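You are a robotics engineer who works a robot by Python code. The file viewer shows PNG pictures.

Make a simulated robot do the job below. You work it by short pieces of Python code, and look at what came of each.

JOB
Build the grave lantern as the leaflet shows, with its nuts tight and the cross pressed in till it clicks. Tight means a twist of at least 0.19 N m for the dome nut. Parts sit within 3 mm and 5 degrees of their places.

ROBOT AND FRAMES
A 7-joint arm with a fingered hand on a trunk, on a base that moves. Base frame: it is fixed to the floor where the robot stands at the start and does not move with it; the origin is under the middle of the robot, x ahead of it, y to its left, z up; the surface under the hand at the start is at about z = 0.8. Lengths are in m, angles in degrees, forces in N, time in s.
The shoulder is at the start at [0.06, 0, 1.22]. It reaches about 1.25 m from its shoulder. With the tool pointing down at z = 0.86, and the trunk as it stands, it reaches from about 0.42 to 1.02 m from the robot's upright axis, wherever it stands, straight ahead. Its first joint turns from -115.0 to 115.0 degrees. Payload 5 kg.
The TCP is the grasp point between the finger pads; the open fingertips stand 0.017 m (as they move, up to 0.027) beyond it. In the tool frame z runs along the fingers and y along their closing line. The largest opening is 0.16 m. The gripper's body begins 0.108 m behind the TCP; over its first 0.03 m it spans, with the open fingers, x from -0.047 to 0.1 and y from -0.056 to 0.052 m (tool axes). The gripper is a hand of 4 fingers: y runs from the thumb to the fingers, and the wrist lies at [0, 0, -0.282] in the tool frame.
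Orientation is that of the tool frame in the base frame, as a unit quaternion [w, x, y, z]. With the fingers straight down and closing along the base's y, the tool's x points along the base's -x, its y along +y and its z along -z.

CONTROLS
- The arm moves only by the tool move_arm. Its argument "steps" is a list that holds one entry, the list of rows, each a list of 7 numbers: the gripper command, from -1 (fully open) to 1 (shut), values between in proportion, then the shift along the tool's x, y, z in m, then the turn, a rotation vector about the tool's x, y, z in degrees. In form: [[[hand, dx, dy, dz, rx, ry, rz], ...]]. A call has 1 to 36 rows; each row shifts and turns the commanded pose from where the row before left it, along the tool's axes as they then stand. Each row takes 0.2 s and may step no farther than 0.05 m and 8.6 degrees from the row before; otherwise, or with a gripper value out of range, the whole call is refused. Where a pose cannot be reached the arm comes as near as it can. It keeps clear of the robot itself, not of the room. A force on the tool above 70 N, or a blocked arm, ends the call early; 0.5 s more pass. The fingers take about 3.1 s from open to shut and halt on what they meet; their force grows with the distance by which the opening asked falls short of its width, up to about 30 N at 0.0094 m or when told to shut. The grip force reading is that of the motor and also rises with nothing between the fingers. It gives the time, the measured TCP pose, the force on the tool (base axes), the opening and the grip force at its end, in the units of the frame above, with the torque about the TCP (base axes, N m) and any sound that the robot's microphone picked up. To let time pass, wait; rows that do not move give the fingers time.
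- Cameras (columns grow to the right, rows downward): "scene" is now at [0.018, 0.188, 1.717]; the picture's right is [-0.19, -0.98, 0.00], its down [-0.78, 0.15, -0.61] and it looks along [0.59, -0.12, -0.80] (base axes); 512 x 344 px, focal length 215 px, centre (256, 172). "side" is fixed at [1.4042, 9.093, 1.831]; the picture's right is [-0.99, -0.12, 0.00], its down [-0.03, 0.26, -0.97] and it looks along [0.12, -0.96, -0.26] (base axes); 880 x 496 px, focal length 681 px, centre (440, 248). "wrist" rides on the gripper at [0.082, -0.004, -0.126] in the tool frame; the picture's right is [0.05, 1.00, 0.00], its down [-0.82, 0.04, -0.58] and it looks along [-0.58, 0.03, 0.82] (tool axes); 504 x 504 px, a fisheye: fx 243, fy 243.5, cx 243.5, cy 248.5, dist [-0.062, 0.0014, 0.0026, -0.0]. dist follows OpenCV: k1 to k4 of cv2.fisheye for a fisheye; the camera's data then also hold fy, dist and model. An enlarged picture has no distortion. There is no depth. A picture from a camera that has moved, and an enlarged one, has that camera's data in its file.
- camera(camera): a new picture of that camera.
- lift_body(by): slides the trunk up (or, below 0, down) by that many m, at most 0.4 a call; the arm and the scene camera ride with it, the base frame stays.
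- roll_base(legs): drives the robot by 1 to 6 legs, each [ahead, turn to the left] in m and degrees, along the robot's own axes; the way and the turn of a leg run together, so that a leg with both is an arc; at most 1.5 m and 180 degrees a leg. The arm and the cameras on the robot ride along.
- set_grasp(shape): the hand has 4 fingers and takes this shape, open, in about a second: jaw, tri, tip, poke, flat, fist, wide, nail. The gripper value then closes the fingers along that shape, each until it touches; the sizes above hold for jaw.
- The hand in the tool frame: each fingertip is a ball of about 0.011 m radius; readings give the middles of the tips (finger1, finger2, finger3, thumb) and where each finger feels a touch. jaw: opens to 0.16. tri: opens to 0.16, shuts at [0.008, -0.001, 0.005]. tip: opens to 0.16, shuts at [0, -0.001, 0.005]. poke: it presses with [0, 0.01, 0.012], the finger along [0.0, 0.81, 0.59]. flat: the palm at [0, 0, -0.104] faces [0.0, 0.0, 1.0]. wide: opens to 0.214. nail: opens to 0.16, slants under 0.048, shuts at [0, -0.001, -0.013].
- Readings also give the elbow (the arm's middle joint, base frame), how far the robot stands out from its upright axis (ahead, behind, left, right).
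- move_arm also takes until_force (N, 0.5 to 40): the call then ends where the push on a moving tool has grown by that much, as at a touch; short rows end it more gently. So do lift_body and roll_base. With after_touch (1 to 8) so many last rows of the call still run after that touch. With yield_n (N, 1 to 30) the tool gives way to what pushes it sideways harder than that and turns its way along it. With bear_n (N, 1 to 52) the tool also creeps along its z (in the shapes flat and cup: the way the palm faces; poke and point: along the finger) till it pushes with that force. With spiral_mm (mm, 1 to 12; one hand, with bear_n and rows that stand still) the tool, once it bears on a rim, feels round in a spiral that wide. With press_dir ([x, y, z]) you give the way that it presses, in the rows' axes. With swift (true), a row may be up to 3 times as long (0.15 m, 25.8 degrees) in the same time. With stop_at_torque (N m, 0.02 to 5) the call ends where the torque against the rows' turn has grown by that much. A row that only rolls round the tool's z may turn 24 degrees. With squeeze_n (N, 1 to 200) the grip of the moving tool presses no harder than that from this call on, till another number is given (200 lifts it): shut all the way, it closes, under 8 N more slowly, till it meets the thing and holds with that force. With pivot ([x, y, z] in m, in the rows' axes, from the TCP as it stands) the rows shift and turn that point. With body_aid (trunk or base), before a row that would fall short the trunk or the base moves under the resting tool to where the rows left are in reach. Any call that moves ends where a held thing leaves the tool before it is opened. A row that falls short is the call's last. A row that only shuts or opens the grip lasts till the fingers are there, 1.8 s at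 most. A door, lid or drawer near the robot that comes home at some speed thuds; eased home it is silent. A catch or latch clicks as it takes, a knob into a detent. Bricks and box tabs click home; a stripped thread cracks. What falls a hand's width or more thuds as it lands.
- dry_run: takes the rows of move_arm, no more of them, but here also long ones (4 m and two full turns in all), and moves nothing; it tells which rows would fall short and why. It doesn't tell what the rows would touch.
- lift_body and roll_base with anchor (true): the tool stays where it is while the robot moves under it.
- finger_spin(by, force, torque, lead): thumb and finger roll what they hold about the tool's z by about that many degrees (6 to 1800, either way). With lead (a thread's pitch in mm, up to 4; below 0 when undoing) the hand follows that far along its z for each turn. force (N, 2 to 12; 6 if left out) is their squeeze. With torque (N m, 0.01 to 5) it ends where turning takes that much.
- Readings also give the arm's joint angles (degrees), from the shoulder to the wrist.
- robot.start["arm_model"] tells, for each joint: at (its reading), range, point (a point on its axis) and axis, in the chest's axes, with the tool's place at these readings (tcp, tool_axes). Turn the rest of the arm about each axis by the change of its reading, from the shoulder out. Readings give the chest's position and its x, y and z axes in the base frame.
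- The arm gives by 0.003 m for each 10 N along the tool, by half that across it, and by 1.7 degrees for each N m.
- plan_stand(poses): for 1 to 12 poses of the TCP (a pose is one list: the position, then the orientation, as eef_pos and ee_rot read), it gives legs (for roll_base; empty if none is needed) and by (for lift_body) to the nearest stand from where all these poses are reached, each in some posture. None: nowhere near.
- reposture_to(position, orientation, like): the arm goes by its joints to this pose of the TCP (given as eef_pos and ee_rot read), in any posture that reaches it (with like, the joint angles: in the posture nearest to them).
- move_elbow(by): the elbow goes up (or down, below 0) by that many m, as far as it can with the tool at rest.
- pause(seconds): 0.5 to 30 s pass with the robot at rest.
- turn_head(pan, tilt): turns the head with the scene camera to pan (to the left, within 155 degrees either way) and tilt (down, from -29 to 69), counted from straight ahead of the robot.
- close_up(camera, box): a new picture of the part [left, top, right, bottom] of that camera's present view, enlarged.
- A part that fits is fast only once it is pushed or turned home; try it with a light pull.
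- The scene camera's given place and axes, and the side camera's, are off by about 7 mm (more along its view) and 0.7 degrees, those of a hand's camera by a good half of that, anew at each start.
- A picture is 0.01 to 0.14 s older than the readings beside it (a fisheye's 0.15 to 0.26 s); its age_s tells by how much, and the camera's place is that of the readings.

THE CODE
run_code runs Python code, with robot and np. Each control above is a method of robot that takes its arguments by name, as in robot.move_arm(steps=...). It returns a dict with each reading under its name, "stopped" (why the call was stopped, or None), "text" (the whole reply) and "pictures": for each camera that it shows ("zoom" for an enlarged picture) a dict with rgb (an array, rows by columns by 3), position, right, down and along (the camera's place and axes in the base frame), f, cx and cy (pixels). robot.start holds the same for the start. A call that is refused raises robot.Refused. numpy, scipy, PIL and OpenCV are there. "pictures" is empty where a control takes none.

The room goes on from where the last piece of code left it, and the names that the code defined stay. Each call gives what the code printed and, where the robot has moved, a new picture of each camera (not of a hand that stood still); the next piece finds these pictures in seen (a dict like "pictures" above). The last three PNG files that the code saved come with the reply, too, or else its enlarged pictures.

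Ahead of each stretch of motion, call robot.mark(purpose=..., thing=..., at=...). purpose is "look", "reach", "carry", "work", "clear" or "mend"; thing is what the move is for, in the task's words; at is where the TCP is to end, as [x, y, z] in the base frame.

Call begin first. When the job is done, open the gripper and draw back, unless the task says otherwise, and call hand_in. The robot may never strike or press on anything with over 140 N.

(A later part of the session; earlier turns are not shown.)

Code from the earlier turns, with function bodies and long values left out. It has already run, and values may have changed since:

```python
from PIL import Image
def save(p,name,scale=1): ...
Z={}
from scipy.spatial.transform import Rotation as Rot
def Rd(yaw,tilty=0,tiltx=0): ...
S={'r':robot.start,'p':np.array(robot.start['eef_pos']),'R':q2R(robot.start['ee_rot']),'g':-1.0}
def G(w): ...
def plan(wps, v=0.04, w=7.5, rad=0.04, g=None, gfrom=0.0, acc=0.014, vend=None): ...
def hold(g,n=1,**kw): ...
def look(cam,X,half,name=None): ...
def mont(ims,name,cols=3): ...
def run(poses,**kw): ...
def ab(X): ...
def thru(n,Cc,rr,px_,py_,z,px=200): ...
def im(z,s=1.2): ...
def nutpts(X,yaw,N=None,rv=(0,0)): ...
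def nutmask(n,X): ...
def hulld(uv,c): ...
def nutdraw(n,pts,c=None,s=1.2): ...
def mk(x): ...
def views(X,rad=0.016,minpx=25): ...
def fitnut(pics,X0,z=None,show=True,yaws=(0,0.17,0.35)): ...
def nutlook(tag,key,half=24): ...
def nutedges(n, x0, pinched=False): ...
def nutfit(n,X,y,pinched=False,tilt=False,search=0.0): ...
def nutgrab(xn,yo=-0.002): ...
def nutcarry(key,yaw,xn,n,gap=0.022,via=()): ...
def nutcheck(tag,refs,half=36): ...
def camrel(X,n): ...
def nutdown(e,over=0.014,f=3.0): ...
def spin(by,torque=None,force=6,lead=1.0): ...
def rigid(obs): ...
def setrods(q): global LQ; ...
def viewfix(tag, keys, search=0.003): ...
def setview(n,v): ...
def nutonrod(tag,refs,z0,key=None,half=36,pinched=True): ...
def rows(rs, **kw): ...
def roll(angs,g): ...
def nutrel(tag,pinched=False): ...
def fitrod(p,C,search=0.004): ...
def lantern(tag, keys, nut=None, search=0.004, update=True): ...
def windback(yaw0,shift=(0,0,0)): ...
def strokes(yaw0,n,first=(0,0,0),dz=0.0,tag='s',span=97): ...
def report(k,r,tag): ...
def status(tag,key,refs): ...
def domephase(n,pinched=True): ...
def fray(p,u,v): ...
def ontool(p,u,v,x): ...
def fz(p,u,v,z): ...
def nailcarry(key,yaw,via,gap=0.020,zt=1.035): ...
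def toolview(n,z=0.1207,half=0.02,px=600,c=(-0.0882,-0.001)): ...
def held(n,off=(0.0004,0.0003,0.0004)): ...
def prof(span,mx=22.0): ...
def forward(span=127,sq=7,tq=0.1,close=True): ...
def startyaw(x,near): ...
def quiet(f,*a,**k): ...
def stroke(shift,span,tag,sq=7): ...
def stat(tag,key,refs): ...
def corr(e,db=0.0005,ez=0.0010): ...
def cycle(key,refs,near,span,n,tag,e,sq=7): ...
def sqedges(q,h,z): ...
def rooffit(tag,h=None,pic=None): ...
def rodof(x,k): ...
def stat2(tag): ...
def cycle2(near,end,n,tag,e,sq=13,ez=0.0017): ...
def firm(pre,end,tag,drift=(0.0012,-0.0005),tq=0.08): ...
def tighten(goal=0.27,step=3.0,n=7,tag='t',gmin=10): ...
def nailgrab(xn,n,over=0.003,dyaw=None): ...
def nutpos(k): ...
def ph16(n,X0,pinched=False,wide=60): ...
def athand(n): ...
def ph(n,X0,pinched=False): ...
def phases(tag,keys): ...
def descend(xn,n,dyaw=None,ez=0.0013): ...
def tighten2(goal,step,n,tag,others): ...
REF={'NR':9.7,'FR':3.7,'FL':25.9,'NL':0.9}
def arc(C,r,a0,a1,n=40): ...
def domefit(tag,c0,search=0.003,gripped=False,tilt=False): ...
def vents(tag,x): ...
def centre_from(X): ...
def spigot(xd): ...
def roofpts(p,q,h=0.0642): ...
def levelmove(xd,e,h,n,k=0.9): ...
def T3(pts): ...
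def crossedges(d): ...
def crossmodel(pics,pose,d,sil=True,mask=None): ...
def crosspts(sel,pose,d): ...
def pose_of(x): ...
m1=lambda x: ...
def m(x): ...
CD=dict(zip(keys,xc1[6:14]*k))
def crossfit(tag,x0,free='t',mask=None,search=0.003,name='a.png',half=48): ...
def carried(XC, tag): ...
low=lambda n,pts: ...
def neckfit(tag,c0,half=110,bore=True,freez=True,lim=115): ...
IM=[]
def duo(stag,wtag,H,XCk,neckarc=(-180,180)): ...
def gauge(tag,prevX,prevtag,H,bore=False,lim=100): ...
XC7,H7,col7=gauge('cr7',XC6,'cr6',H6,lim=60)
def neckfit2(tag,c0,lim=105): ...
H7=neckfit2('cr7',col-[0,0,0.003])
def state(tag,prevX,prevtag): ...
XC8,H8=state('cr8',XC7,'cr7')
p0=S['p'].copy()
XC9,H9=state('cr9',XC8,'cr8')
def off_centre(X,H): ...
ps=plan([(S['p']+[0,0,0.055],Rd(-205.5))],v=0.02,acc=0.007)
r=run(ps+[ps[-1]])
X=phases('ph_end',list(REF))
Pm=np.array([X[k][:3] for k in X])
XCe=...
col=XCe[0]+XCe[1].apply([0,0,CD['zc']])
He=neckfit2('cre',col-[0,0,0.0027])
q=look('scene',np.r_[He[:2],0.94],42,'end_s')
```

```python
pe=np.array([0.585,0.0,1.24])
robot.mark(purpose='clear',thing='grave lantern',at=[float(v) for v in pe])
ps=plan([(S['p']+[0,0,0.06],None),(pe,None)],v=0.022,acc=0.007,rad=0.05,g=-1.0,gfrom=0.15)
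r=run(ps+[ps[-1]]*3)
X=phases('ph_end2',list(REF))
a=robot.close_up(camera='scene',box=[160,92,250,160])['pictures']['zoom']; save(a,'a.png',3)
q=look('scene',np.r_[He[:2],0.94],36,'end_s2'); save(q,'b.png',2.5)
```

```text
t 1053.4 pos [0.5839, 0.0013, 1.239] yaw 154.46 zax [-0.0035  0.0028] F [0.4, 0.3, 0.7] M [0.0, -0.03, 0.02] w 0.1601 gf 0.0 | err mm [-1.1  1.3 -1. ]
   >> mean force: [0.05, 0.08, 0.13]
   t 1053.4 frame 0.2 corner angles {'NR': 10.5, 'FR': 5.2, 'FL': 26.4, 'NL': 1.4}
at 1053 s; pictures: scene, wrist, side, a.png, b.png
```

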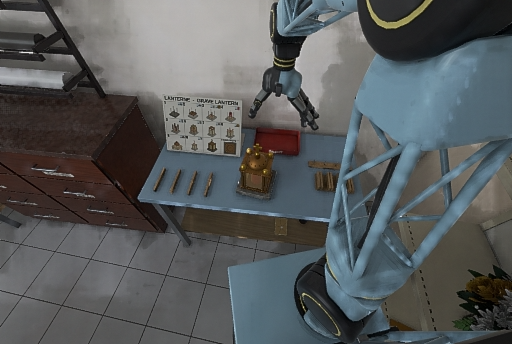

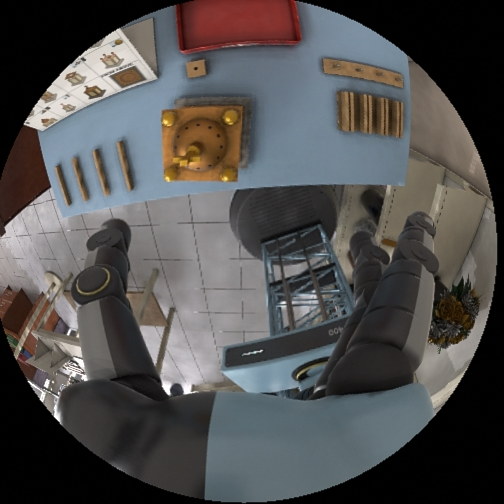

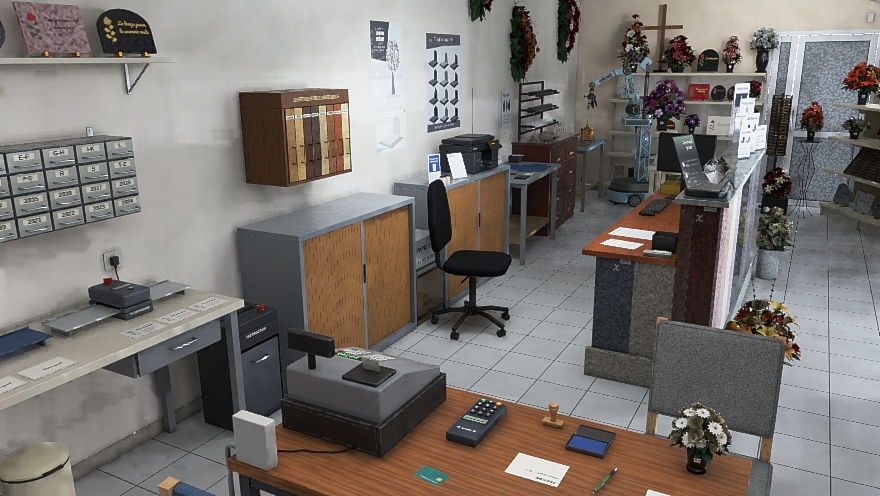

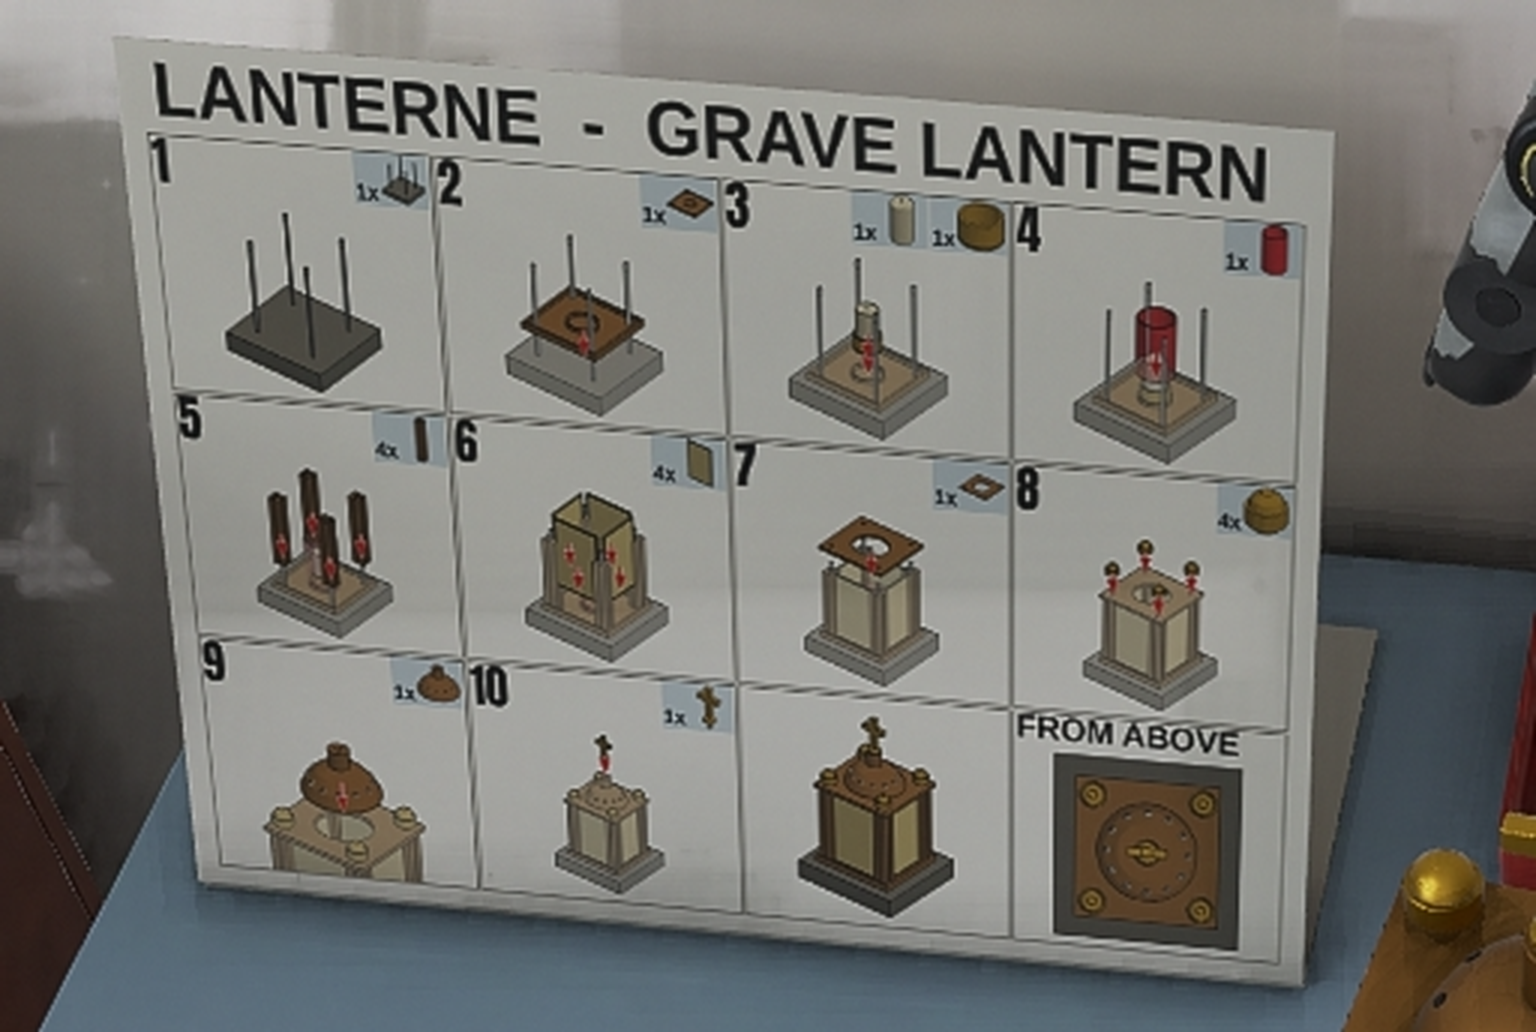

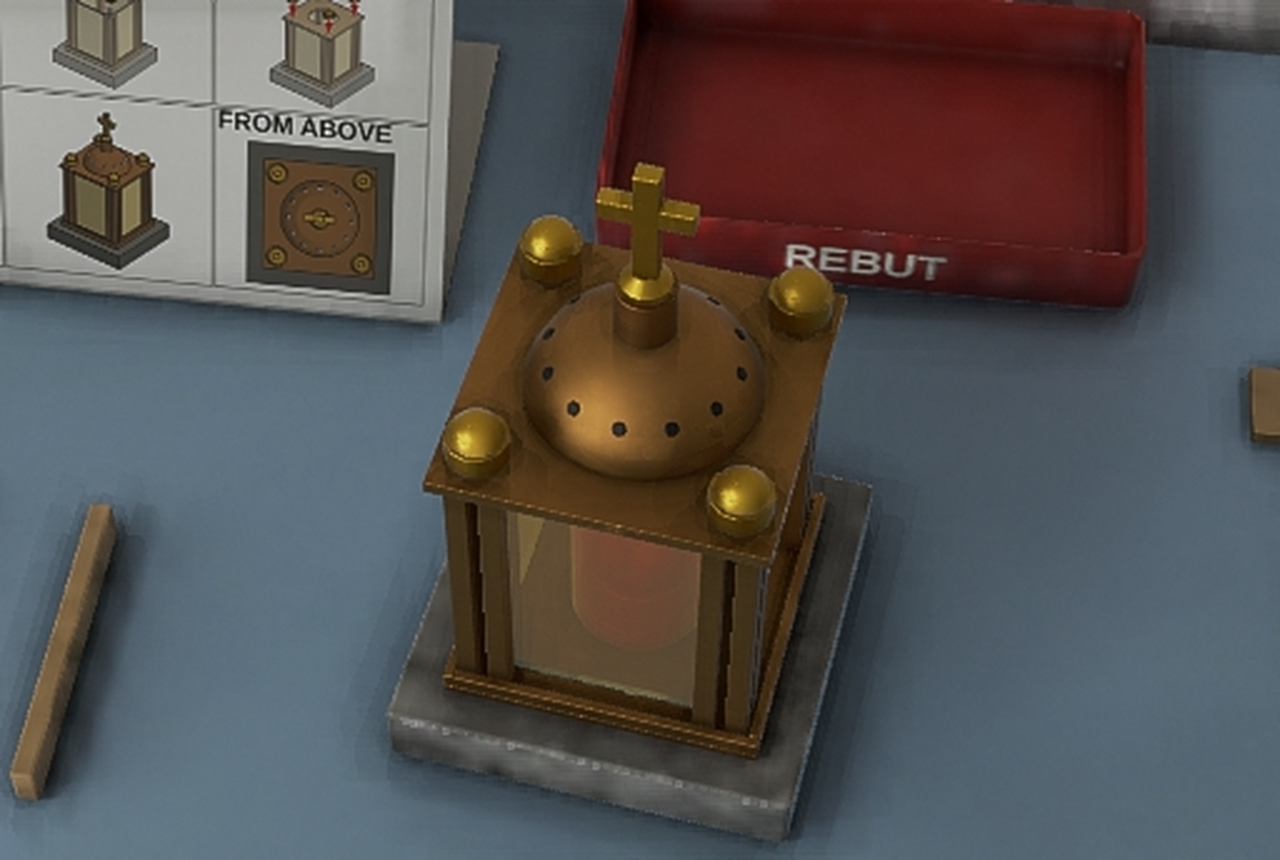

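Request:
hand_in()

```text
Handed in.
```

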